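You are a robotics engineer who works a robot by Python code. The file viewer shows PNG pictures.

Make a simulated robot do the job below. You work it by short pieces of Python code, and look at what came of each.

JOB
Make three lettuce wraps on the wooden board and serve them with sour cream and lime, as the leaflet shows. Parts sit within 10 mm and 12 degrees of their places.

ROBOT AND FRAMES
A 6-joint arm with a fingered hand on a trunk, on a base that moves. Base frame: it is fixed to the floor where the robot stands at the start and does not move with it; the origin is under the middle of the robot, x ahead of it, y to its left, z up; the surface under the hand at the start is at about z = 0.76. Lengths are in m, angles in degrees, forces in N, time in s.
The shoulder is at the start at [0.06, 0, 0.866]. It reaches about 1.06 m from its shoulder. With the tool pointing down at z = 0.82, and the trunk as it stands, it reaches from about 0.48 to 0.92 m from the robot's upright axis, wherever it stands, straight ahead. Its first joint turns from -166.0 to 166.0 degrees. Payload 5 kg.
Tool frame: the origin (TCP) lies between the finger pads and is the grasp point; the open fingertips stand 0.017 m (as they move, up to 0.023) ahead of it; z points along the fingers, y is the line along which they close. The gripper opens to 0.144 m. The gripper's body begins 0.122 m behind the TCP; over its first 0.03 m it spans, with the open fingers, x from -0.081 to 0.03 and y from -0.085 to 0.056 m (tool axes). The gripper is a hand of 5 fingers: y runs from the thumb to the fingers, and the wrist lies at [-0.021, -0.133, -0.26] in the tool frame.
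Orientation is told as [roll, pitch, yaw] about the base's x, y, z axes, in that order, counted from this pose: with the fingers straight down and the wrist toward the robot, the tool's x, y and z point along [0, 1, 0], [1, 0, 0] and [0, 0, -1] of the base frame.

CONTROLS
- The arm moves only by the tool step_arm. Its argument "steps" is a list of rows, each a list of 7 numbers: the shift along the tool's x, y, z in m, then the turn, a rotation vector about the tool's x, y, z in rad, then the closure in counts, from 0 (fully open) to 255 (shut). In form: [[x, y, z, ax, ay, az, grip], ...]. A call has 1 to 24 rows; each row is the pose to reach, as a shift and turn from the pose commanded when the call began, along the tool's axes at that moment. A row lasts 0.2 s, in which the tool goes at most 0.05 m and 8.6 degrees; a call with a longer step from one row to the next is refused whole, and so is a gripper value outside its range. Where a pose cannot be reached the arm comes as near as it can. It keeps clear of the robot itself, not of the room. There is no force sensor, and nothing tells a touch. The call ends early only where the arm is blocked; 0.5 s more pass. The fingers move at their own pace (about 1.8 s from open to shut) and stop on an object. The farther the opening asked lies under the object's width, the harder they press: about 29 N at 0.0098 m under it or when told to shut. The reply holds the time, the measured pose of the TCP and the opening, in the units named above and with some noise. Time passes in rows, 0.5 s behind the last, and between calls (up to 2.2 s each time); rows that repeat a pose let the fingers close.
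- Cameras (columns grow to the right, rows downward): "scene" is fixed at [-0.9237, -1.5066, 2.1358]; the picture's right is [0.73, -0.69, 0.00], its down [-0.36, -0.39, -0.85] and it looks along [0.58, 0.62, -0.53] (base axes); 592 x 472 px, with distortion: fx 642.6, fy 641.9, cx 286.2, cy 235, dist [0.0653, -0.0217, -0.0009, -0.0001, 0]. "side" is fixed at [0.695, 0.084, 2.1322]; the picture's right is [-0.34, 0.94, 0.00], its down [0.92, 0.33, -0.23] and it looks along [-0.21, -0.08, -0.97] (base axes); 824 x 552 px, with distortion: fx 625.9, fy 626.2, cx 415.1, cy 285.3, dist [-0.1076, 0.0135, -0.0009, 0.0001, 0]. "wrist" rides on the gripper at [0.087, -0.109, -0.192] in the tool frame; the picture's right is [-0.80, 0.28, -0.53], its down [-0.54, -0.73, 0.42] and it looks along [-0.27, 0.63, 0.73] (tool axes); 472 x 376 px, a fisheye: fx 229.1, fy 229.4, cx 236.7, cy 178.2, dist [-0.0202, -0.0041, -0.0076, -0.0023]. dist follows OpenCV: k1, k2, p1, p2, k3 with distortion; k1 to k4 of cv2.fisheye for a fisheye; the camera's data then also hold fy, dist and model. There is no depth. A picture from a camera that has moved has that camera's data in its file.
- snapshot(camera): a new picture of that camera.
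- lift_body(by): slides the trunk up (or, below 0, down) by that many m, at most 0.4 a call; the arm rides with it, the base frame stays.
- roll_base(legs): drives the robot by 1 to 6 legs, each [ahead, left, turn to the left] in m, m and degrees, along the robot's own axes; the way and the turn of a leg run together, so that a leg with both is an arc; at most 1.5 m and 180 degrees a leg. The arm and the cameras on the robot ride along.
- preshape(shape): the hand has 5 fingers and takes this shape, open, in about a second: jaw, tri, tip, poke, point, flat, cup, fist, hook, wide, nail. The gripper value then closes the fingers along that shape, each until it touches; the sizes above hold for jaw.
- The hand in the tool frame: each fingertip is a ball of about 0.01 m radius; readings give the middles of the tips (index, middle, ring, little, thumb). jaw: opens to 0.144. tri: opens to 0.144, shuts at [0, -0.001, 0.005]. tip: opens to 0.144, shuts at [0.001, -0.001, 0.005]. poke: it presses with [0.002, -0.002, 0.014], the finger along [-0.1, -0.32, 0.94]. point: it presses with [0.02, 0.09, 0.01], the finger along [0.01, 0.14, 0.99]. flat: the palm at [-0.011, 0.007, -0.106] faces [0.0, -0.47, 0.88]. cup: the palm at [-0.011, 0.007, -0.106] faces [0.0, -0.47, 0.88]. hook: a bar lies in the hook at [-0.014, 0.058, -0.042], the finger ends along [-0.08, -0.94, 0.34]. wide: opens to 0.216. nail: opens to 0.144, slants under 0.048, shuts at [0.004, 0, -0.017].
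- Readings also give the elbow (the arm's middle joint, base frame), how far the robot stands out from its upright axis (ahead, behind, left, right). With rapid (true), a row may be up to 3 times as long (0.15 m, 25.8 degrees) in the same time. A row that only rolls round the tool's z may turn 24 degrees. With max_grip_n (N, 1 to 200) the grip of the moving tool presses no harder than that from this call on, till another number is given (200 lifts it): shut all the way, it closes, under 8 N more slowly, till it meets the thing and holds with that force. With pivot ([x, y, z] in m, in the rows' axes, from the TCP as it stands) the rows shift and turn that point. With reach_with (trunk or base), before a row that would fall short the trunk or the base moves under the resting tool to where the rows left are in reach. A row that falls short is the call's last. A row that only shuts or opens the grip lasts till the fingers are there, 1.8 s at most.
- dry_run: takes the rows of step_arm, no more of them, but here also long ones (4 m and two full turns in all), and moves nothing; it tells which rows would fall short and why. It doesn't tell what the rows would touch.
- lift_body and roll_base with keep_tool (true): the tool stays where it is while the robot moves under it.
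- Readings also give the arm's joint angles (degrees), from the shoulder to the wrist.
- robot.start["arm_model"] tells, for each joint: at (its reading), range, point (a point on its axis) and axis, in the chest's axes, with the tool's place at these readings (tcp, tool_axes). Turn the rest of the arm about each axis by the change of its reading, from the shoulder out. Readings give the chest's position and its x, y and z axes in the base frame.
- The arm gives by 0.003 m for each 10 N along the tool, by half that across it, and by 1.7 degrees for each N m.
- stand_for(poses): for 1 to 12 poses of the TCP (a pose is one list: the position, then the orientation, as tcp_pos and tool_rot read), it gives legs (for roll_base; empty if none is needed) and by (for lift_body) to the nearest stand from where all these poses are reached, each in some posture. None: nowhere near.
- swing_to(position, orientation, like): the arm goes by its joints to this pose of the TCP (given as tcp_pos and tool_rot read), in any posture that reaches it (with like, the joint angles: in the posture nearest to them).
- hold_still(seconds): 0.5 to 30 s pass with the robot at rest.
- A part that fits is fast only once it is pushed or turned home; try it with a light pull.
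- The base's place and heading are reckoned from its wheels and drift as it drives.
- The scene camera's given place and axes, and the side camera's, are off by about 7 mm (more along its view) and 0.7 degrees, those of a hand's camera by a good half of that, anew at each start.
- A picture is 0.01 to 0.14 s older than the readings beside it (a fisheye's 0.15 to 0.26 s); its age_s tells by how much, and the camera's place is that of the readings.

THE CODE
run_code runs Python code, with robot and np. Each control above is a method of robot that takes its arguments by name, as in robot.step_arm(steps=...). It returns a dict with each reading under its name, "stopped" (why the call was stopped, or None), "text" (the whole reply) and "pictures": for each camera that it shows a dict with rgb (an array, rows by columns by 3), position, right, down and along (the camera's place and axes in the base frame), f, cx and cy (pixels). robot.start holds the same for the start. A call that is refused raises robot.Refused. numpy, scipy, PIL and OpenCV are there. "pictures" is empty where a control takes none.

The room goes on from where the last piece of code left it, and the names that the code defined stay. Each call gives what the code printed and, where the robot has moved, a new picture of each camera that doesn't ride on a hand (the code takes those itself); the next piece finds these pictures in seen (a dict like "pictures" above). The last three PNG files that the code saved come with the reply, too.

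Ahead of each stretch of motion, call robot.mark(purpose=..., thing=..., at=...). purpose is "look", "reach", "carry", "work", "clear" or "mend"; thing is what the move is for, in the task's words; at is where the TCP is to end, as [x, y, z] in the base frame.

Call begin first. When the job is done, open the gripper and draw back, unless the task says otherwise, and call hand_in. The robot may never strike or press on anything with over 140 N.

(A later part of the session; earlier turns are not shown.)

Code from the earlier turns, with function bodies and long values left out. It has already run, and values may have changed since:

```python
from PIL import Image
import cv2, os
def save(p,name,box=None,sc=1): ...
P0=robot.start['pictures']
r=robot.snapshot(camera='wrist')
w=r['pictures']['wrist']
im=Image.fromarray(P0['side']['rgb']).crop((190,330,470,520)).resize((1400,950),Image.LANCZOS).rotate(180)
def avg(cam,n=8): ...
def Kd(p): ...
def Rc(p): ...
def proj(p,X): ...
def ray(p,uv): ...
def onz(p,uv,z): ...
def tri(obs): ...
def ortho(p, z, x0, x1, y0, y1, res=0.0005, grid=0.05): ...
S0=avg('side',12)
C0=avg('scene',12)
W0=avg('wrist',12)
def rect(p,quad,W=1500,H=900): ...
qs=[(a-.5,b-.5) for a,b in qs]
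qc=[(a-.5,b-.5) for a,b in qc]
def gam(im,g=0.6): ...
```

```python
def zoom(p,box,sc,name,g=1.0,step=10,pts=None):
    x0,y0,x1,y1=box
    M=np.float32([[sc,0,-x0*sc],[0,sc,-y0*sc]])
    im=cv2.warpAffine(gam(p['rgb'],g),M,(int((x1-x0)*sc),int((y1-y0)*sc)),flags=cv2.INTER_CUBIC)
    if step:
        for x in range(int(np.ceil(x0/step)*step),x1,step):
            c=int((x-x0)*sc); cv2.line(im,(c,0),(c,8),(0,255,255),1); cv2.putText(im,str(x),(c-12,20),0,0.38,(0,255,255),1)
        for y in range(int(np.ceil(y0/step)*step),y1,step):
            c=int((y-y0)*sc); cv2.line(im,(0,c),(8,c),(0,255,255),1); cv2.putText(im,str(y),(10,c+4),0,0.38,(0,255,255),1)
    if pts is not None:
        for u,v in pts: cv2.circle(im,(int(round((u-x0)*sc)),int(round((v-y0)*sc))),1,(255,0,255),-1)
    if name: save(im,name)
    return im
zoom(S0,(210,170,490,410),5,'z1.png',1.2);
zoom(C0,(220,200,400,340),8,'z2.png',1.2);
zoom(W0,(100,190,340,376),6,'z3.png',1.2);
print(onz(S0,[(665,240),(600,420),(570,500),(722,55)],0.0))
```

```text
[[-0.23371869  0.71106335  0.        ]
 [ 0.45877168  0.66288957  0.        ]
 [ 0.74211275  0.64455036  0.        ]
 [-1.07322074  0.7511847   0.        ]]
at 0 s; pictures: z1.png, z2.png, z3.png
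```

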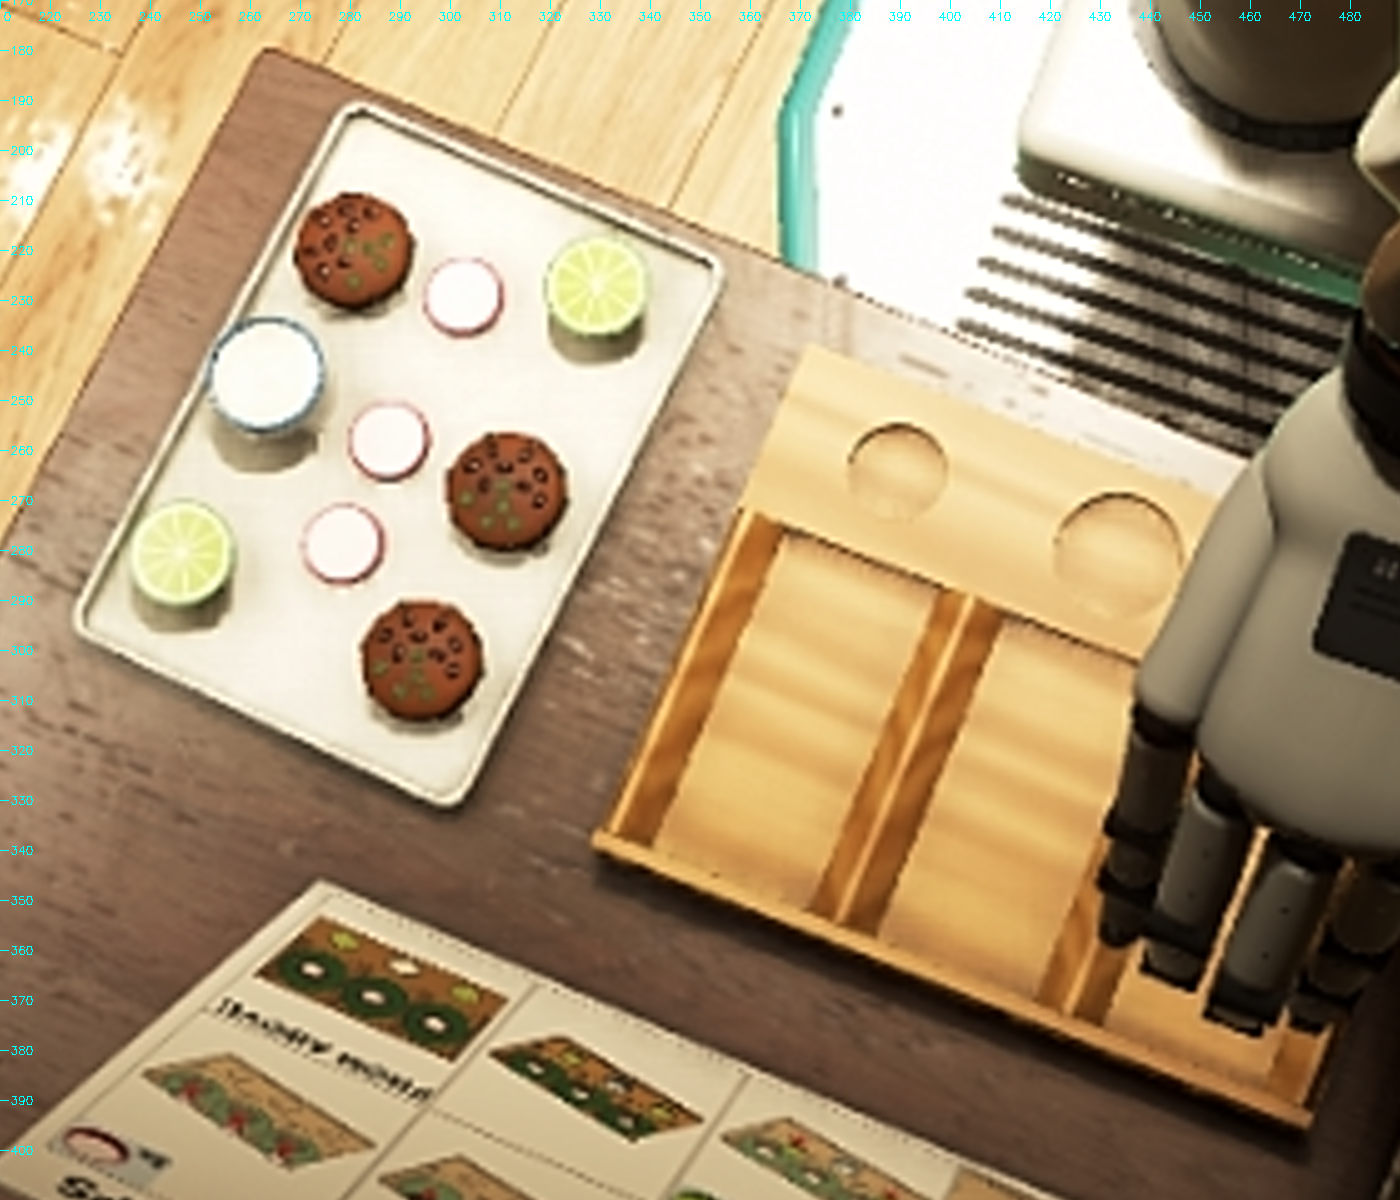

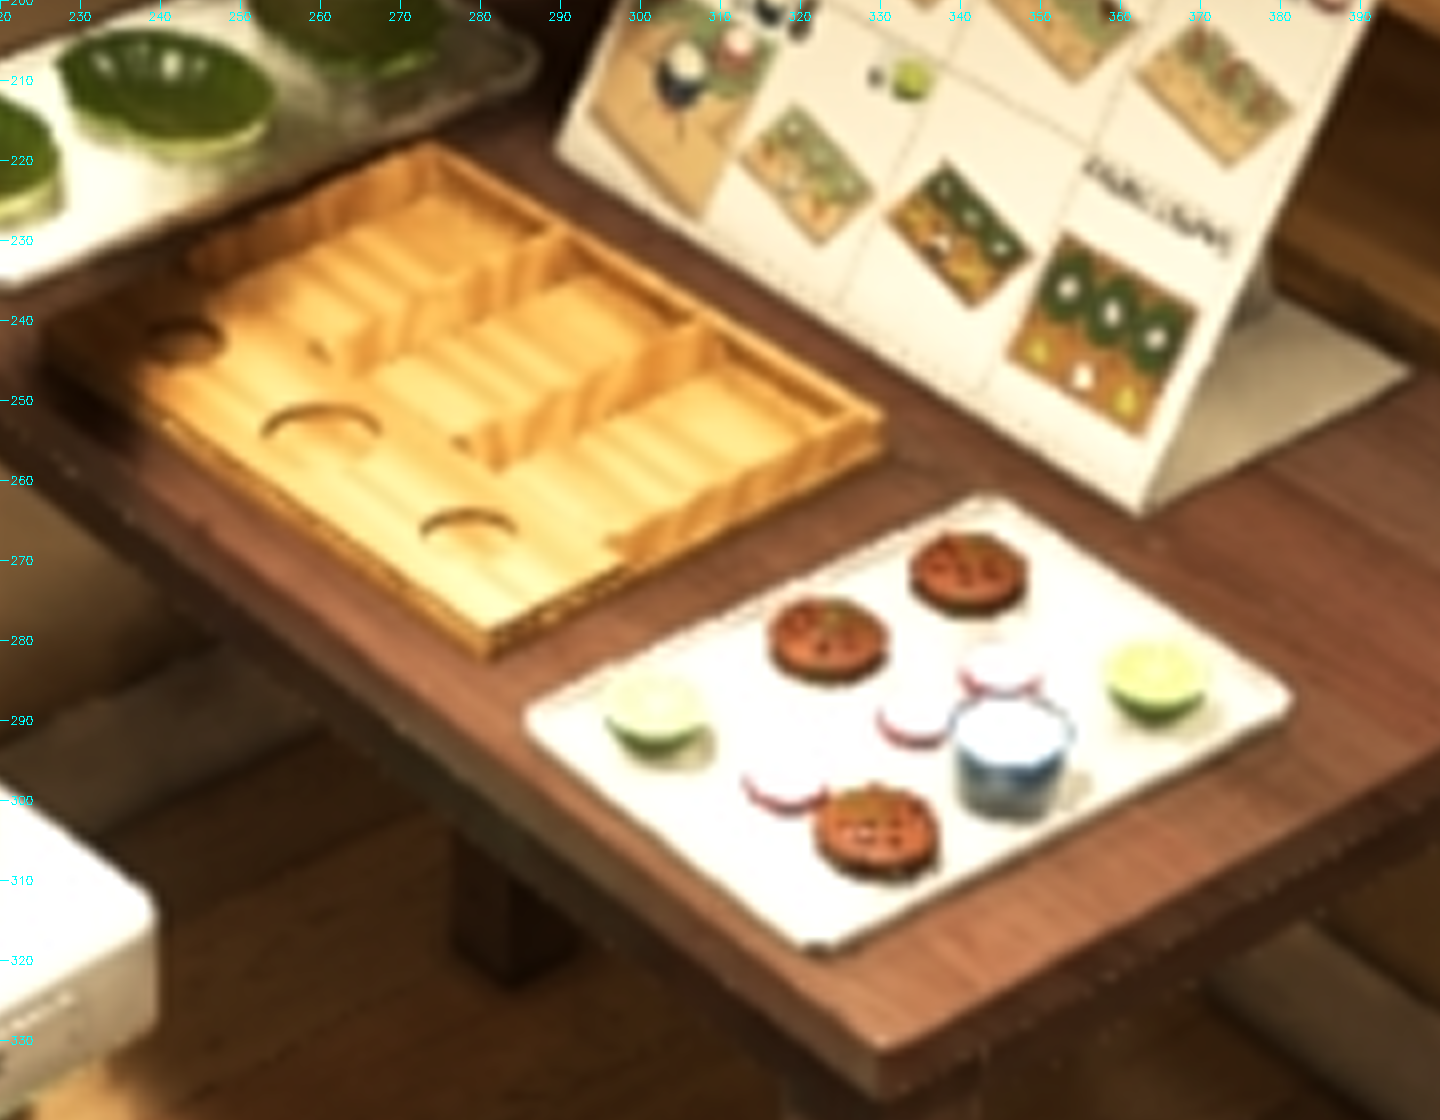

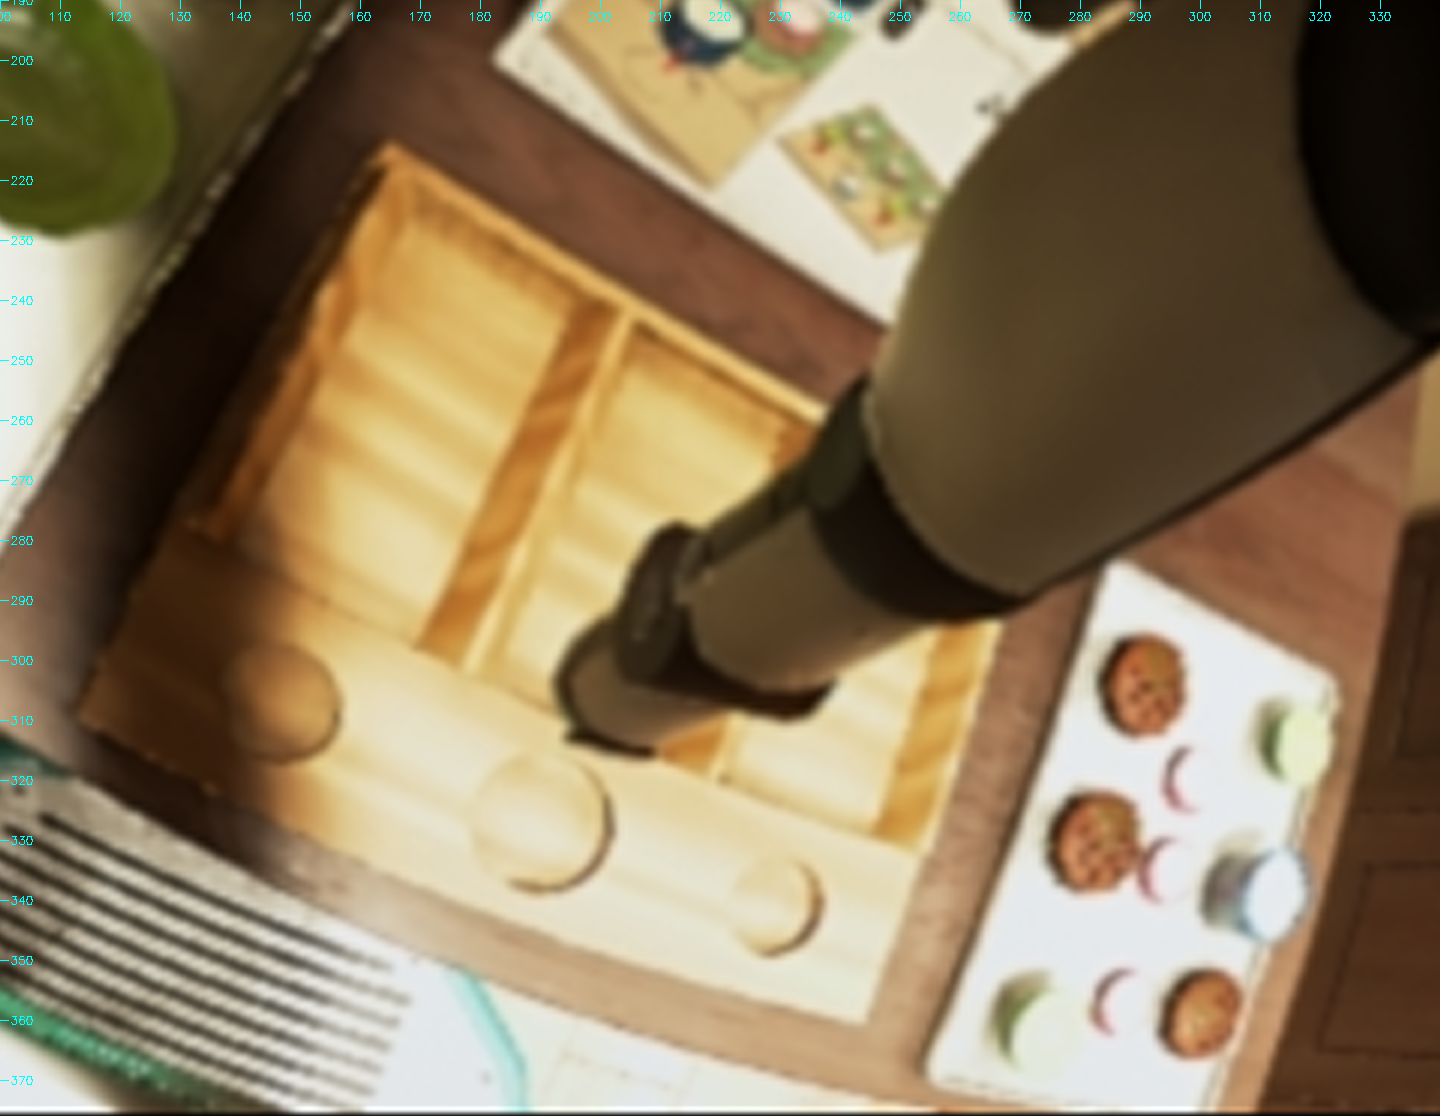

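```python
from scipy.optimize import least_squares
from scipy.spatial.transform import Rotation as Rot
def Z(box,sc): return lambda x,y:(box[0]+x/sc,box[1]+y/sc)
s=Z((210,170),5);c=Z((220,200),8);w_=Z((100,190),6)
OBS={ # name: {view: uv}
'bFR':{'S':s(591,846),'C':c(886,414)},
'bFL':{'S':s(1310,1130),'C':c(430,141),'W0':w_(390,142)},
'bNR':{'S':s(808,343),'C':c(487,633),'W0':w_(866,1023)},
'bNL':{'C':c(45,322),'W0':w_(76,718)},
'hR':{'S':s(898,471),'C':c(468,535),'W0':w_(775,905)},
'hM':{'S':s(1119,556),'C':c(321,436),'W0':w_(542,822)},
'hL':{'C':c(183,343),'W0':w_(283,702)},
'pA':{'S':s(422,659),'C':c(969,568),'W0':w_(1147,685)},
'pB':{'S':s(507,490),'C':c(828,634),'W0':w_(1099,842)},
'pC':{'S':s(353,250),'C':c(877,826),'W0':w_(1205,1015)},
'L1':{'S':s(597,286),'C':c(657,706),'W0':w_(1040,1030)},
'L2':{'S':s(183,552),'C':c(1155,672),'W0':w_(1303,742)},
'cr':{'S':s(267,374),'C':c(1012,729),'W0':w_(1275,895)},
'r1':{'S':s(463,296),'C':c(788,778)},
'r2':{'S':s(389,440),'C':c(918,714)},
'r3':{'S':s(343,543),'C':c(1001,667)},
'tNR':{'S':s(266,46),'C':c(880,1050)},
'lBR':{'S':s(322,879),'C':c(1142,517)},
'lBL':{'S':qs[3],'C':c(553,152),'W0':w_(492,62)},
'lTL':{'S':qs[0],'C':qc[0],'W0':(655/2.5-.5,259/2.5-.5)},
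'lTR':{'S':qs[1],'C':qc[1]},
}
VIEWS={'S':S0,'C':C0,'W0':W0}
def adj(p,d):
    q=dict(p); R=Rc(p)
    R2=Rot.from_rotvec(d[3:]).as_matrix()@R
    q['position']=p['position']+R.T@d[:3]; q['right'],q['down'],q['along']=R2; return q
KNOWN={}
def BA(verbose=True):
    global DC,PT
    names=[n for n in OBS if n not in KNOWN]
    X0=np.array([tri([(VIEWS[v],np.array(uv)) for v,uv in OBS[n].items()])[0] for n in names])
    def cams(x): return {v:adj(p,x[0:6] if v[0]=='S' else x[6:12] if v[0]=='C' else x[12:18]) for v,p in VIEWS.items()}
    sg=np.r_[.005,.005,.008,[.008]*3,.005,.005,.008,[.008]*3,.003,.003,.003,[.0045]*3]
    def f(x):
        cs=cams(x); X=dict(zip(names,x[18:].reshape(-1,3))); X.update(KNOWN); r=[]
        for n in OBS:
            for v,uv in OBS[n].items(): r+=list((proj(cs[v],X[n])[0]-uv)/0.5)
        return np.r_[r,x[:18]/sg]
    sol=least_squares(f,np.r_[np.zeros(18),X0.ravel()],loss='soft_l1',x_scale=0.01)
    x=sol.x; DC={'S':x[:6],'C':x[6:12],'W':x[12:18]}; PT=dict(zip(names,x[18:].reshape(-1,3))); PT.update(KNOWN)
    cs=cams(x); cov=np.linalg.inv(sol.jac.T@sol.jac); sd=dict(zip(names,np.sqrt(np.diag(cov))[18:].reshape(-1,3)))
    if verbose:
        for k,d in DC.items(): print(k,np.round(d[:3]*1000,1),np.round(np.degrees(d[3:]),2))
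        for n in OBS: print(n,np.round(PT[n],4),np.round(sd.get(n,np.zeros(3))*1000,1),{v:tuple(np.round(proj(cs[v],PT[n])[0]-uv,1).tolist()) for v,uv in OBS[n].items()})
def cal(p):
    k='W' if p['model']=='fisheye' else ('S' if p['rgb'].shape[1]==824 else 'C'); return adj(p,DC[k])
BA()
def Rtool(rpy): return Rot.from_euler('xyz',rpy,degrees=True).as_matrix()@np.array([[0,1,0],[1,0,0],[0,0,-1.]])
st=robot.start
tips=np.array(st['tcp_pos'])+np.array(st['fingertips'])@Rtool(st['tool_rot']).T
zoom(W0,(180,120,360,330),5,'z1.png',0.6,pts=proj(cal(W0),tips));
zoom(C0,(220,100,310,190),10,'z2.png',0.6,pts=proj(cal(C0),tips));
zoom(S0,(420,290,520,390),10,'z3.png',0.6,pts=proj(cal(S0),tips));
```

```text
S [-0.3  0.5  0.8] [ 0.1  -0.04 -0.32]
C [1.3 1.1 0.6] [ 0.15 -0.07  0.19]
W [-0.2 -0.2 -0.8] [ 0.1  -0.04  0.02]
bFR [ 0.5808 -0.1578  0.7851] [4.1 3.9 4.9] {'S': (-0.0, 0.0), 'C': (-0.1, 0.0)}
bFL [0.5921 0.1742 0.7854] [4.  3.7 5.1] {'S': (-0.3, -0.1), 'C': (-0.1, -0.0), 'W0': (-0.2, -0.2)}
bNR [ 0.3334 -0.1501  0.778 ] [3.9 3.8 4.6] {'S': (-0.2, -0.3), 'C': (0.2, -0.3), 'W0': (-0.5, -0.2)}
bNL [0.3446 0.1826 0.7795] [3.7 3.6 5.1] {'C': (-0.6, 0.0), 'W0': (0.2, -0.1)}
hR [ 0.3766 -0.0902  0.7783] [3.9 3.7 4.5] {'S': (0.1, 0.0), 'C': (0.2, 0.0), 'W0': (0.0, 0.1)}
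hM [0.3805 0.0157 0.7787] [3.8 3.6 4.6] {'S': (0.1, -0.0), 'C': (0.2, 0.0), 'W0': (0.0, 0.1)}
hL [0.3845 0.1208 0.7794] [3.7 3.6 5. ] {'C': (0.3, -0.0), 'W0': (-0.1, 0.1)}
pA [ 0.5276 -0.2606  0.7754] [4.1 4.  4.6] {'S': (0.0, 0.1), 'C': (-0.1, 0.1), 'W0': (0.1, 0.0)}
pB [ 0.4431 -0.2531  0.7766] [4.1 3.9 4.5] {'S': (-0.0, 0.0), 'C': (-0.1, 0.1), 'W0': (0.1, -0.0)}
pC [ 0.3607 -0.3623  0.7761] [4.2 4.1 4.4] {'S': (0.1, -0.1), 'C': (0.1, 0.0), 'W0': (-0.0, -0.2)}
L1 [ 0.3426 -0.2471  0.7837] [4.1 4.  4.7] {'S': (0.3, 0.4), 'C': (-0.1, 0.3), 'W0': (0.9, 0.3)}
L2 [ 0.5201 -0.3777  0.7855] [4.3 4.2 4.6] {'S': (-0.1, 0.2), 'C': (0.0, -0.2), 'W0': (-0.1, 0.5)}
cr [ 0.4327 -0.3708  0.7948] [4.2 4.1 4.4] {'S': (-0.1, 0.0), 'C': (-0.3, 0.1), 'W0': (0.0, -0.1)}
r1 [ 0.3631 -0.3079  0.7695] [4.2 4.  4.6] {'S': (0.1, -0.0), 'C': (0.1, -0.0)}
r2 [ 0.4377 -0.3143  0.7691] [4.2 4.  4.6] {'S': (0.0, -0.0), 'C': (0.1, -0.0)}
r3 [ 0.4893 -0.3159  0.7694] [4.2 4.1 4.7] {'S': (-0.0, 0.0), 'C': (-0.0, 0.0)}
tNR [ 0.2755 -0.447   0.7564] [4.4 4.3 4.5] {'S': (0.2, -0.1), 'C': (0.3, -0.0)}
lBR [ 0.6331 -0.2705  0.7586] [4.3 4.2 5. ] {'S': (-0.3, 0.1), 'C': (-0.7, 0.0)}
lBL [0.6574 0.1496 0.7626] [4.2 3.8 5.2] {'S': (0.1, -0.1), 'C': (0.2, 0.1), 'W0': (0.1, -0.0)}
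lTL [0.8089 0.1407 1.0227] [4.1 3.4 4. ] {'S': (-0.0, 0.0), 'C': (0.0, -0.2), 'W0': (-0.1, 0.1)}
lTR [ 0.7847 -0.2784  1.0214] [4.  4.  4.5] {'S': (0.0, -0.0), 'C': (0.0, -0.0)}
at 0 s; pictures: z1.png, z2.png, z3.png
```

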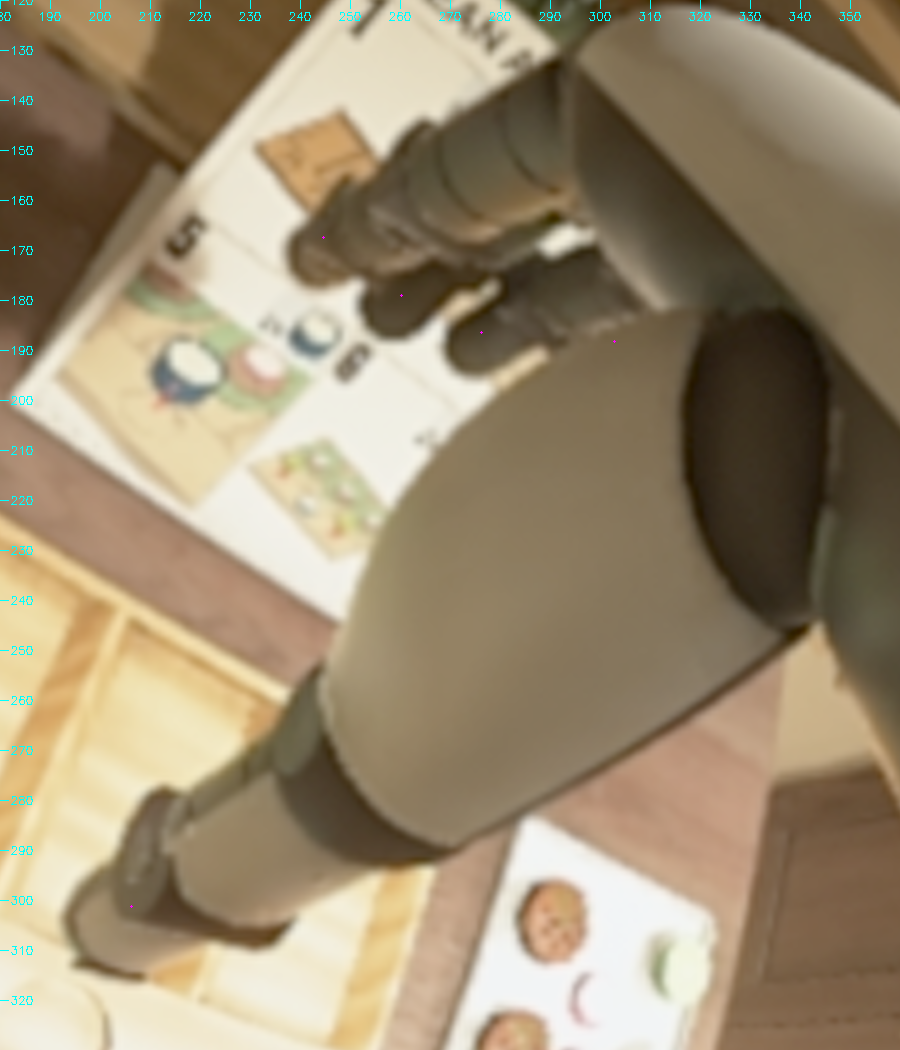

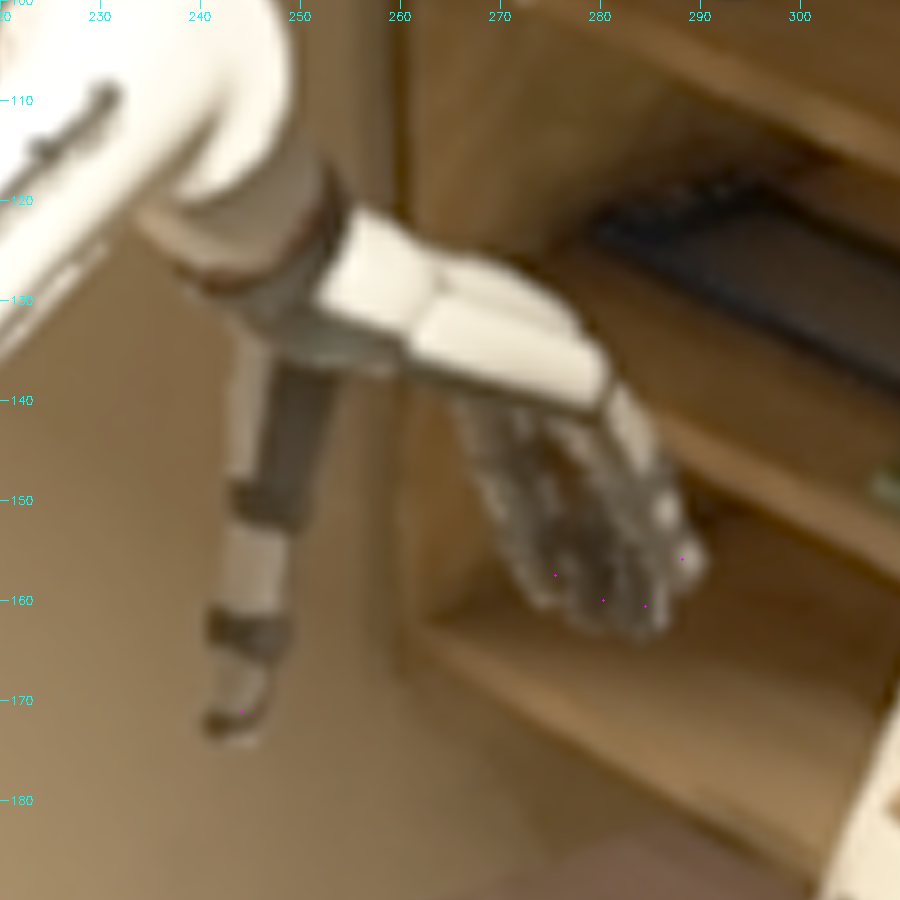

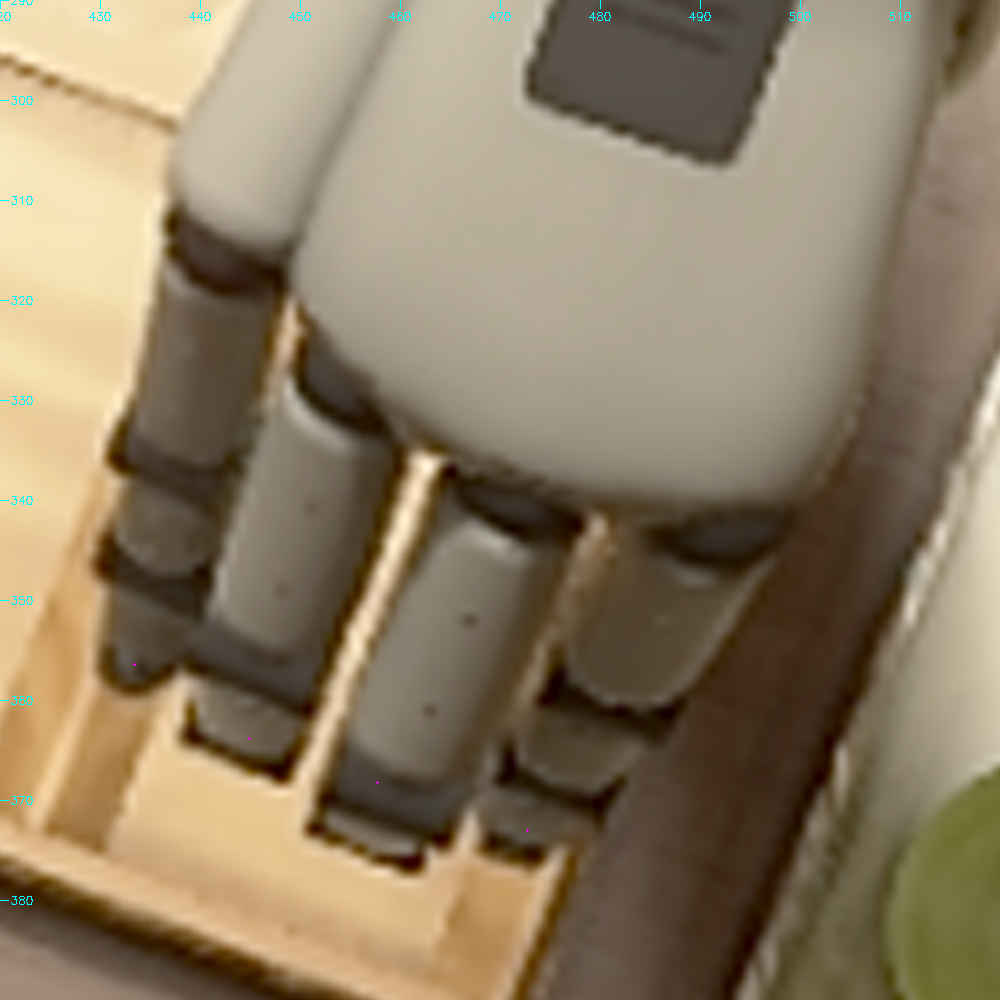

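```python
from scipy import ndimage as ndi
def greenmask(p,box,sc=4):
    im=zoom(p,box,sc,None,1.0,0).astype(float)
    R,G,B=im[...,0],im[...,1],im[...,2]
    m=((G-B)/(G+B+1)>0.33)&(G>R*0.93)
    m=ndi.binary_fill_holes(ndi.binary_opening(m,iterations=2))
    return m,im
def contours(p,box,sc=4,minA=1500):
    m,im=greenmask(p,box,sc)
    cs,_=cv2.findContours(m.astype(np.uint8),cv2.RETR_EXTERNAL,cv2.CHAIN_APPROX_NONE)
    return [cc[:,0]/sc+np.array(box[:2]) for cc in cs if cv2.contourArea(cc)>minA]
cS=contours(S0,(480,300,610,490)); cW=contours(W0,(25,130,170,285)); cC=contours(C0,(195,188,285,235))
print(len(cS),len(cW),len(cC))
for z in (0.78,0.79,0.80):
    print('z',z)
    for nm,p,cs in (('S',S0,cS),('W',W0,cW),('C',C0,cC)):
        L=[]
        for cc in cs:
            X=onz(cal(p),cc,z)[:,:2]
            (a,b),(d1,d2),an=cv2.fitEllipse((X*1000).astype(np.float32))
            L.append(np.round([a,b,d1,d2,an],1).tolist())
        print(nm,sorted(L))
ims=[ortho(cal(p),0.79,0.34,0.72,0.2,0.42,0.0005) for p in (S0,W0,C0)]
save(gam(np.hstack(ims),0.7),'z1.png')
```

```text
3 3 3
z 0.78
S [[411.5, 334.2, 105.9, 132.2, 169.5], [529.5, 307.5, 103.4, 132.8, 177.4], [653.9, 307.6, 87.8, 119.7, 165.2]]
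W [[410.8, 334.3, 98.7, 128.4, 172.2], [530.7, 305.2, 94.1, 133.1, 4.1], [657.0, 296.8, 95.0, 107.3, 168.7]]
C [[414.9, 341.6, 89.8, 120.6, 177.7], [533.2, 310.7, 89.1, 116.9, 6.0], [656.9, 293.6, 79.4, 106.1, 146.2]]
z 0.79
S [[413.6, 332.4, 105.1, 131.2, 169.5], [530.8, 305.8, 102.7, 131.8, 177.4], [654.2, 306.0, 87.2, 118.8, 165.2]]
W [[410.3, 332.0, 96.7, 125.7, 172.2], [527.8, 303.5, 92.2, 130.4, 4.1], [651.4, 295.3, 93.1, 105.1, 168.7]]
C [[405.1, 328.0, 89.1, 119.7, 177.7], [522.5, 297.3, 88.4, 116.0, 6.0], [645.2, 280.3, 78.8, 105.4, 146.2]]
z 0.8
S [[415.7, 330.5, 104.3, 130.2, 169.5], [532.0, 304.2, 101.9, 130.8, 177.4], [654.5, 304.3, 86.5, 117.9, 165.2]]
W [[409.8, 329.7, 94.6, 123.1, 172.2], [524.8, 301.8, 90.3, 127.7, 4.1], [645.9, 293.8, 91.1, 102.9, 168.7]]
C [[395.2, 314.3, 88.5, 118.8, 177.7], [511.7, 283.8, 87.8, 115.1, 6.0], [633.5, 267.0, 78.2, 104.6, 146.2]]
at 0 s; pictures: z1.png
```

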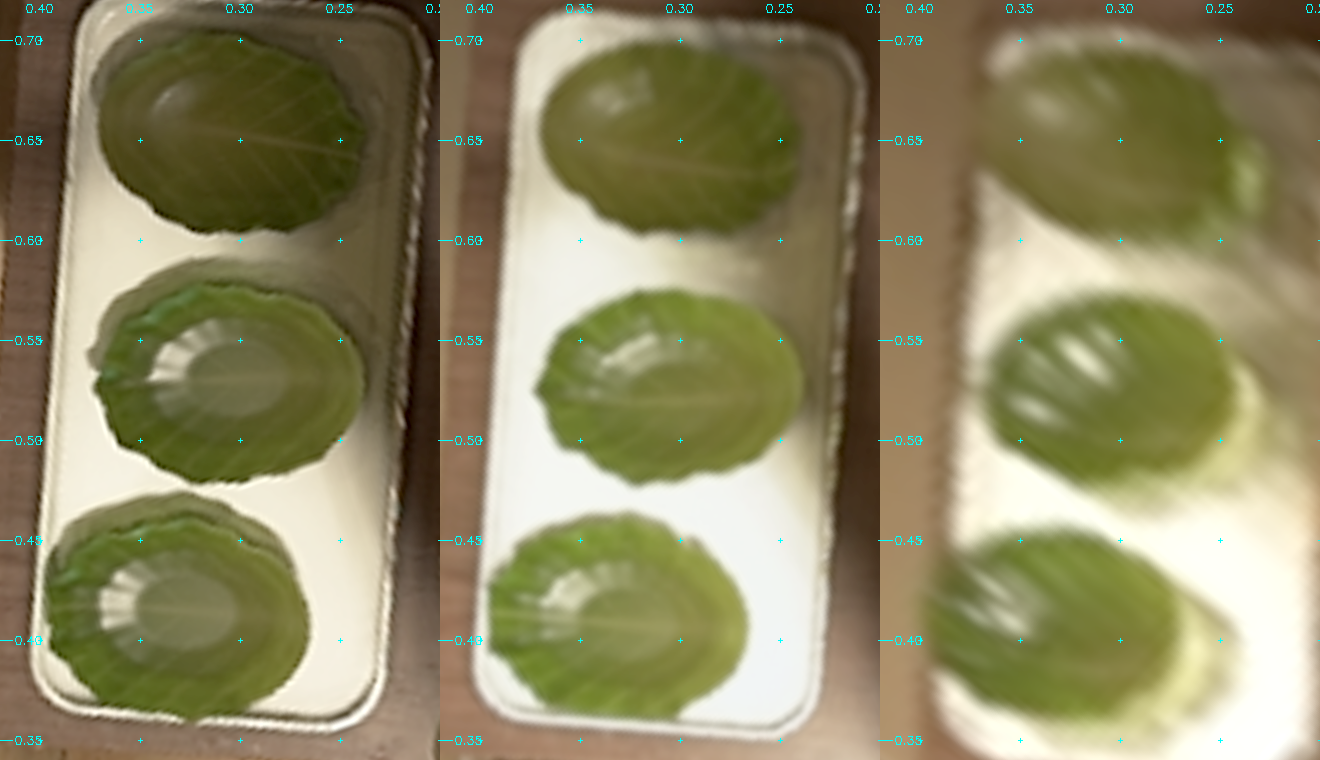

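```python
byaw=np.radians(-1.9); ex=np.array([np.cos(byaw),np.sin(byaw),0]); ey=np.array([-np.sin(byaw),np.cos(byaw),0]); ez=np.array([0,0,1.])
BO=np.array([PT['hM'][0],PT['hM'][1],0])
def B(a,b,z): return BO+a*ex+b*ey+z*ez
def toB(X): X=np.array(X)-BO; return np.array([X@ex,X@ey,X@ez]).T
def line_yz(obs):
    # line along board x: intersect in the (y,z) plane
    A=[];b=[]
    for p,uv in obs:
        q=cal(p); v=ray(q,uv)[0]; o=toB(q['position']); d=np.array([v@ey,v[2]]); n=np.array([-d[1],d[0]]); n/=np.linalg.norm(n)
        A.append(n); b.append(n@o[1:])
    x=np.linalg.lstsq(np.array(A),np.array(b),rcond=None)[0]; return np.round(x,4),np.round((np.array(A)@x-b)*1000,1)
print('r2 right foot',line_yz([(S0,s(940,590)),(S0,s(810,912)),(C0,c(497,470)),(C0,c(705,372))]))
print('r2 top',line_yz([(S0,s(968,597)),(S0,s(843,920)),(C0,c(700,315)),(W0,w_(716,760))]))
print('r1 right foot',line_yz([(S0,s(1033,1000)),(C0,c(355,377)),(C0,c(560,280)),(W0,w_(497,680))]))
print('r1 left foot',line_yz([(S0,s(1100,1025)),(W0,w_(575,285)),(W0,w_(415,645))]))
print('r1 top',line_yz([(S0,s(1068,1010)),(W0,w_(627,311)),(W0,w_(470,668)),(C0,c(555,228))]))
print('right wall foot',line_yz([(S0,s(783,530)),(S0,s(655,848)),(W0,w_(872,830)),(W0,w_(935,635))]))
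print('left wall foot',line_yz([(S0,s(1272,1085)),(W0,w_(410,215)),(C0,c(428,195)),(C0,c(205,305))]))
print('step edge',toB(onz(cal(S0),[s(783,530),s(1135,660),s(1003,615)],0.779)))
print('back wall',toB(onz(cal(S0),[s(655,848),s(877,937),s(1100,1025),s(591,846),s(1310,1130)],0.785)))
print({k:np.round(toB(PT[k]),4) for k in ('bFR','bFL','bNR','bNL','hL','hR')})
zoom(C0,(220,210,340,290),12,'z2.png',1.6);
ims=[ortho(cal(p),0.779,0.32,0.61,-0.17,0.2,0.0005) for p in (S0,W0)]
save(gam(np.hstack(ims),1.3),'z1.png')
```

```text
r2 right foot (array([-0.069,  0.772]), array([ 0.2, -0.2, -0.9,  0.9]))
r2 top (array([-0.0527,  0.79  ]), array([ 2. , -0.4, -0.6, -1.3]))
r1 right foot (array([0.0357, 0.7733]), array([-0. ,  0.2, -0.2,  0. ]))
r1 left foot (array([0.0665, 0.7582]), array([ 0. , -1.3,  1.3]))
r1 top (array([0.0526, 0.7909]), array([ 0.9, -0.7, -0. , -0.3]))
right wall foot (array([-0.1444,  0.7682]), array([ 1.1, -1.1,  0.4, -0.4]))
left wall foot (array([0.1437, 0.768 ]), array([-1.5,  1.3, -2.1,  2.5]))
step edge [[ 0.04365445 -0.14371311  0.779     ]
 [ 0.04153215  0.02324577  0.779     ]
 [ 0.04389009 -0.03835175  0.779     ]]
back wall [[ 0.19642989 -0.1405028   0.785     ]
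 [ 0.19692328 -0.03636999  0.785     ]
 [ 0.19707974  0.06668728  0.785     ]
 [ 0.20586884 -0.16676943  0.785     ]
 [ 0.20621153  0.16617194  0.785     ]]
{'bFR': array([ 0.206 , -0.1668,  0.7851]), 'bFL': array([0.2062, 0.1654, 0.7854]), 'bNR': array([-0.0416, -0.1673,  0.778 ]), 'bNL': array([-0.0415,  0.1656,  0.7795]), 'hL': array([5.000e-04, 1.052e-01, 7.794e-01]), 'hR': array([-4.000e-04, -1.060e-01,  7.783e-01])}
at 0 s; pictures: z2.png, z1.png
```

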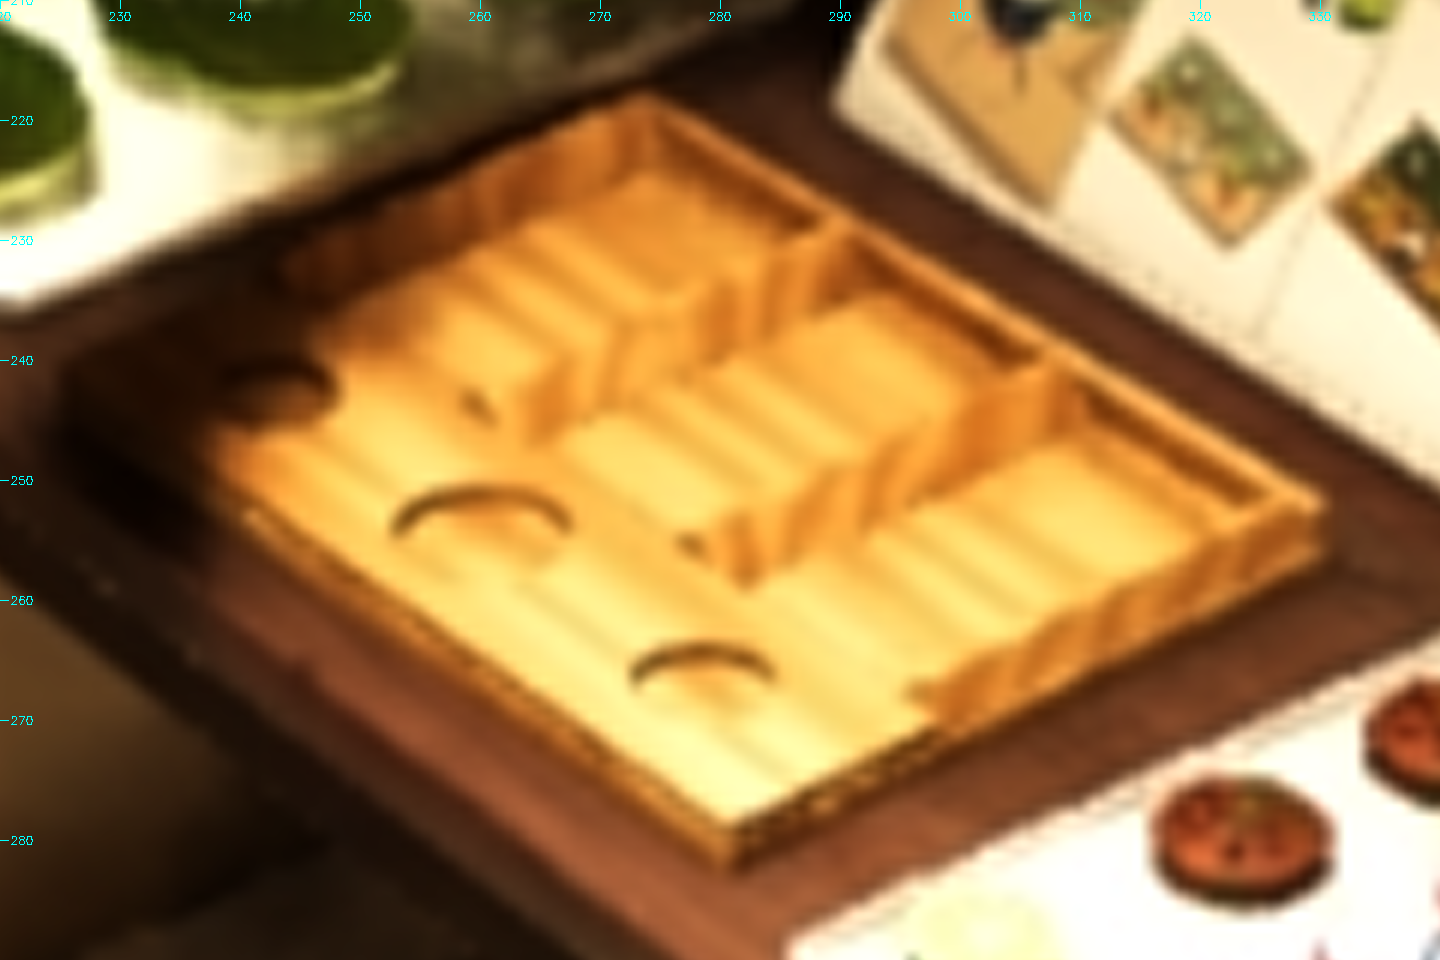

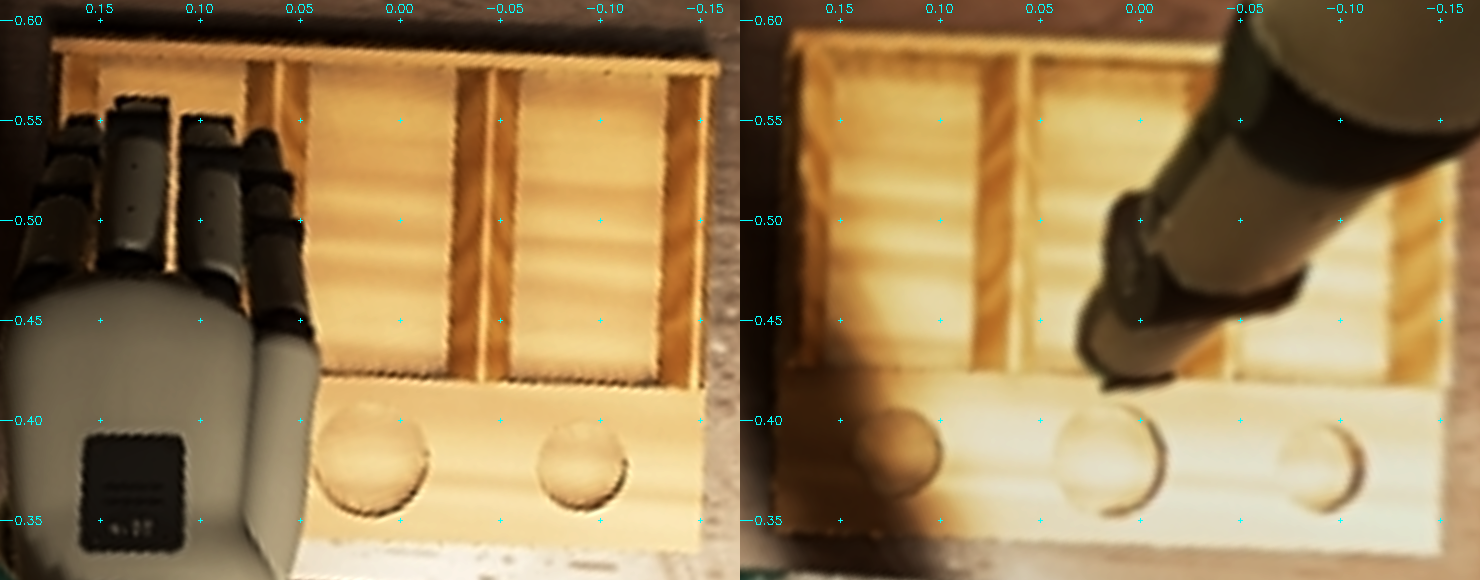

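```python
AM=robot.start['arm_model']; q0=np.array(AM['at']); RNG=np.array(AM['range']); JP=np.array(AM['point']); JA=np.array(AM['axis'])
ACT=[0,1,3,4,5,6]
def FK(q,allp=False):
    R=np.eye(3);t=np.zeros(3);pts=[]
    for i in ACT:
        pts.append(R@JP[i]+t)
        Ri=Rot.from_rotvec(JA[i]/np.linalg.norm(JA[i])*np.radians(q[i]-q0[i])).as_matrix()
        t=R@(JP[i]-Ri@JP[i])+t; R=R@Ri
    p=R@np.array(AM['tcp'])+t; Rt=R@np.array(AM['tool_axes']).T
    return (p,Rt,pts) if allp else (p,Rt)
def IK(p,R,chest,qi):
    qi=np.array(qi,float)
    def f(x):
        q=np.zeros(7);q[ACT]=x; a,b=FK(q); return np.r_[(a+chest-p),0.3*Rot.from_matrix(b@R.T).as_rotvec()]
    so=least_squares(f,qi[ACT],x_scale=30); q=np.zeros(7);q[ACT]=so.x
    mar=min(np.min((q-RNG[:,0])[ACT]),np.min((RNG[:,1]-q)[ACT]))
    return q,np.linalg.norm(so.fun),mar
def path_ik(ps,chest,q):
    out=[]
    p,R=FK(q); p=p+chest; yaw=0
    for (P,y) in ps:
        for t in np.linspace(0,1,5)[1:]:
            q,e,m=IK(p+(np.array(P)-p)*t,Rtool([0,0,yaw+(y-yaw)*t]),chest,q)
        p=np.array(P);yaw=y; out.append((q.copy(),e,m))
    return out
poses=[((.411,.331,.78),88),((.50,.01,.79),-2),((.529,.305,.78),91),((.497,-.094,.79),-2),((.50,.117,.79),-2),((.653,.305,.78),-98),((.50,.117,.88),-2),((.528,-.261,.78),0),((.443,-.253,.78),0),((.361,-.362,.78),-30),((.363,-.308,.78),-30),((.343,-.247,.78),-30),((.38,.016,.79),0),((.38,.016,.79),-60),((.38,.016,.79),-90),((.377,-.09,.79),-60),((.384,.12,.79),-60),((.384,.12,.79),0)]
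for dz in (0,-0.12,-0.2):
    print('dz',dz)
    for (P,y),(q,e,m) in zip(poses,path_ik(poses,np.array([0,0,.866+dz]),q0)): print(P,y,np.round(q[ACT]),round(e,4),round(m))
```

```text
dz 0
(0.411, 0.331, 0.78) 88 [ -28.    1.  120.   30.   56. -102.] 0.0 27
(0.5, 0.01, 0.79) -2 [  1. -18. 137.  -8.  28.  -5.] 0.0 10
(0.529, 0.305, 0.78) 91 [ -19.   17.  100.   24.   68. -112.] 0.0 47
(0.497, -0.094, 0.79) -2 [ 20. -15. 134.  16.  31. -44.] 0.0 13
(0.5, 0.117, 0.79) -2 [-18. -15. 135. -35.  32.  32.] 0.0 12
(0.653, 0.305, 0.78) -98 [-37.  60.  31. -91. 151.  66.] 0.0 13
(0.5, 0.117, 0.88) -2 [-18. -20. 125. -31.  47.  18.] 0.0 22
(0.528, -0.261, 0.78) 0 [ 40.   4. 117.  30.  42. -79.] 0.0 30
(0.443, -0.253, 0.78) 0 [ 48.  -6. 128.  31.  47. -89.] 0.0 19
(0.361, -0.362, 0.78) -30 [ 61.  -8. 130.  28.  36. -67.] 0.0 17
(0.363, -0.308, 0.78) -30 [ 56. -16. 137.  24.  33. -59.] 0.0 10
(0.343, -0.247, 0.78) -30 [ 52. -27. 145.  18.  34. -50.] 0.0 2
(0.38, 0.016, 0.79) 0 [  1. -43. 153.  -8.  39. -12.] 0.0 -6
(0.38, 0.016, 0.79) -60 [-27. -26. 143. -63.  79.  83.] 0.0 4
(0.38, 0.016, 0.79) -90 [-27. -13. 133. -62.  97.  99.] 0.0 14
(0.377, -0.09, 0.79) -60 [ -4. -32. 147. -59.  64.  68.] 0.0 0
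(0.384, 0.12, 0.79) -60 [-43. -14. 134. -63.  88.  93.] 0.0 13
(0.384, 0.12, 0.79) 0 [-27. -36. 149. -39.  42.  35.] 0.0 -2
dz -0.12
(0.411, 0.331, 0.78) 88 [-28.  -5. 109.  17.  71. -94.] 0.0 38
(0.5, 0.01, 0.79) -2 [  1. -23. 124. -14.  49. -12.] 0.0 23
(0.529, 0.305, 0.78) 91 [ -19.   12.   89.   14.   83. -106.] 0.0 58
(0.497, -0.094, 0.79) -2 [ 20. -21. 122.   2.  52. -39.] 0.0 25
(0.5, 0.117, 0.79) -2 [-18. -21. 122. -31.  52.  15.] 0.0 25
(0.653, 0.305, 0.78) -98 [ -37.   53.   27. -121.  180.   33.] 0.0255 -16
(0.5, 0.117, 0.88) -2 [-18. -20. 109. -33.  67.   6.] 0.0 38
(0.528, -0.261, 0.78) 0 [ 40.  -1. 105.  14.  59. -70.] 0.0 42
(0.443, -0.253, 0.78) 0 [ 48. -12. 116.  16.  63. -79.] 0.0 31
(0.361, -0.362, 0.78) -30 [ 61. -14. 118.  11.  54. -58.] 0.0 29
(0.363, -0.308, 0.78) -30 [ 56. -22. 124.   7.  53. -50.] 0.0 23
(0.343, -0.247, 0.78) -30 [ 52. -33. 132.   3.  55. -44.] 0.0 15
(0.38, 0.016, 0.79) 0 [  1. -45. 137. -15.  60. -18.] 0.0 10
(0.38, 0.016, 0.79) -60 [-27. -31. 129. -67.  98.  63.] 0.0 18
(0.38, 0.016, 0.79) -90 [-27. -19. 120. -73. 118.  78.] 0.0 27
(0.377, -0.09, 0.79) -60 [ -4. -37. 133. -59.  83.  48.] 0.0 14
(0.384, 0.12, 0.79) -60 [-43. -19. 121. -70. 108.  73.] 0.0 26
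(0.384, 0.12, 0.79) 0 [-27. -40. 134. -37.  63.  18.] 0.0 13
dz -0.2
(0.411, 0.331, 0.78) 88 [-28.  -5.  98.  10.  83. -91.] 0.0 49
(0.5, 0.01, 0.79) -2 [  1. -23. 113. -18.  63. -16.] 0.0 34
(0.529, 0.305, 0.78) 91 [ -19.   12.   78.    7.   94. -104.] 0.0 68
(0.497, -0.094, 0.79) -2 [ 20. -21. 111.  -4.  64. -40.] 0.0 36
(0.5, 0.117, 0.79) -2 [-18. -21. 111. -32.  65.   7.] 0.0 36
(0.653, 0.305, 0.78) -98 [ -37.   46.   29. -123.  180.   31.] 0.0545 -16
(0.5, 0.117, 0.88) -2 [ -18.  -18.   95. -170.  280. -136.] 0.0 -116
(0.528, -0.261, 0.78) 0 [  40.   -2.   95. -134.  289. -208.] 0.0 -125
(0.443, -0.253, 0.78) 0 [  48.  -13.  106. -129.  285. -214.] 0.0 -121
(0.361, -0.362, 0.78) -30 [  61.  -15.  107. -140.  294. -200.] 0.0 -130
(0.363, -0.308, 0.78) -30 [  56.  -22.  113. -144.  294. -193.] 0.0 -130
(0.343, -0.247, 0.78) -30 [  52.  -32.  120. -146.  292. -187.] 0.0 -128
(0.38, 0.016, 0.79) 0 [   1.  -43.  125. -159.  288. -162.] 0.0 -124
(0.38, 0.016, 0.79) -60 [ -27.  -30.  117. -181.  250.  -58.] 0.0 -86
(0.38, 0.016, 0.79) -90 [ -27.  -19.  109. -165.  227.  -19.] 0.0 -63
(0.377, -0.09, 0.79) -60 [  -4.  -35.  121. -185.  266.  -86.] 0.0 -102
(0.384, 0.12, 0.79) -60 [ -43.  -20.  110. -175.  239.  -38.] 0.0 -75
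(0.384, 0.12, 0.79) 0 [ -27.  -38.  122. -177.  285. -128.] 0.0 -121
at 0 s; pictures: none, as the robot has not moved
```

```python
S0b=avg('side',20)
Sm=dict(S0); Sm['rgb']=((S0['rgb'].astype(float)*12+S0b['rgb'].astype(float)*20)/32).astype(np.uint8)
big=rect(Sm,qs,3000,2160)
a=big[250:1050,800:1520]; b=big[1400:2000,2180:2920]
def st_(im): return np.clip((im.astype(float)-10)*2.2,0,255).astype(np.uint8)
save(np.vstack([np.hstack([a,st_(a)])]),'z1.png'); save(np.hstack([b,st_(b)]),'z2.png')
```

```text
at 0 s; pictures: z1.png, z2.png
```

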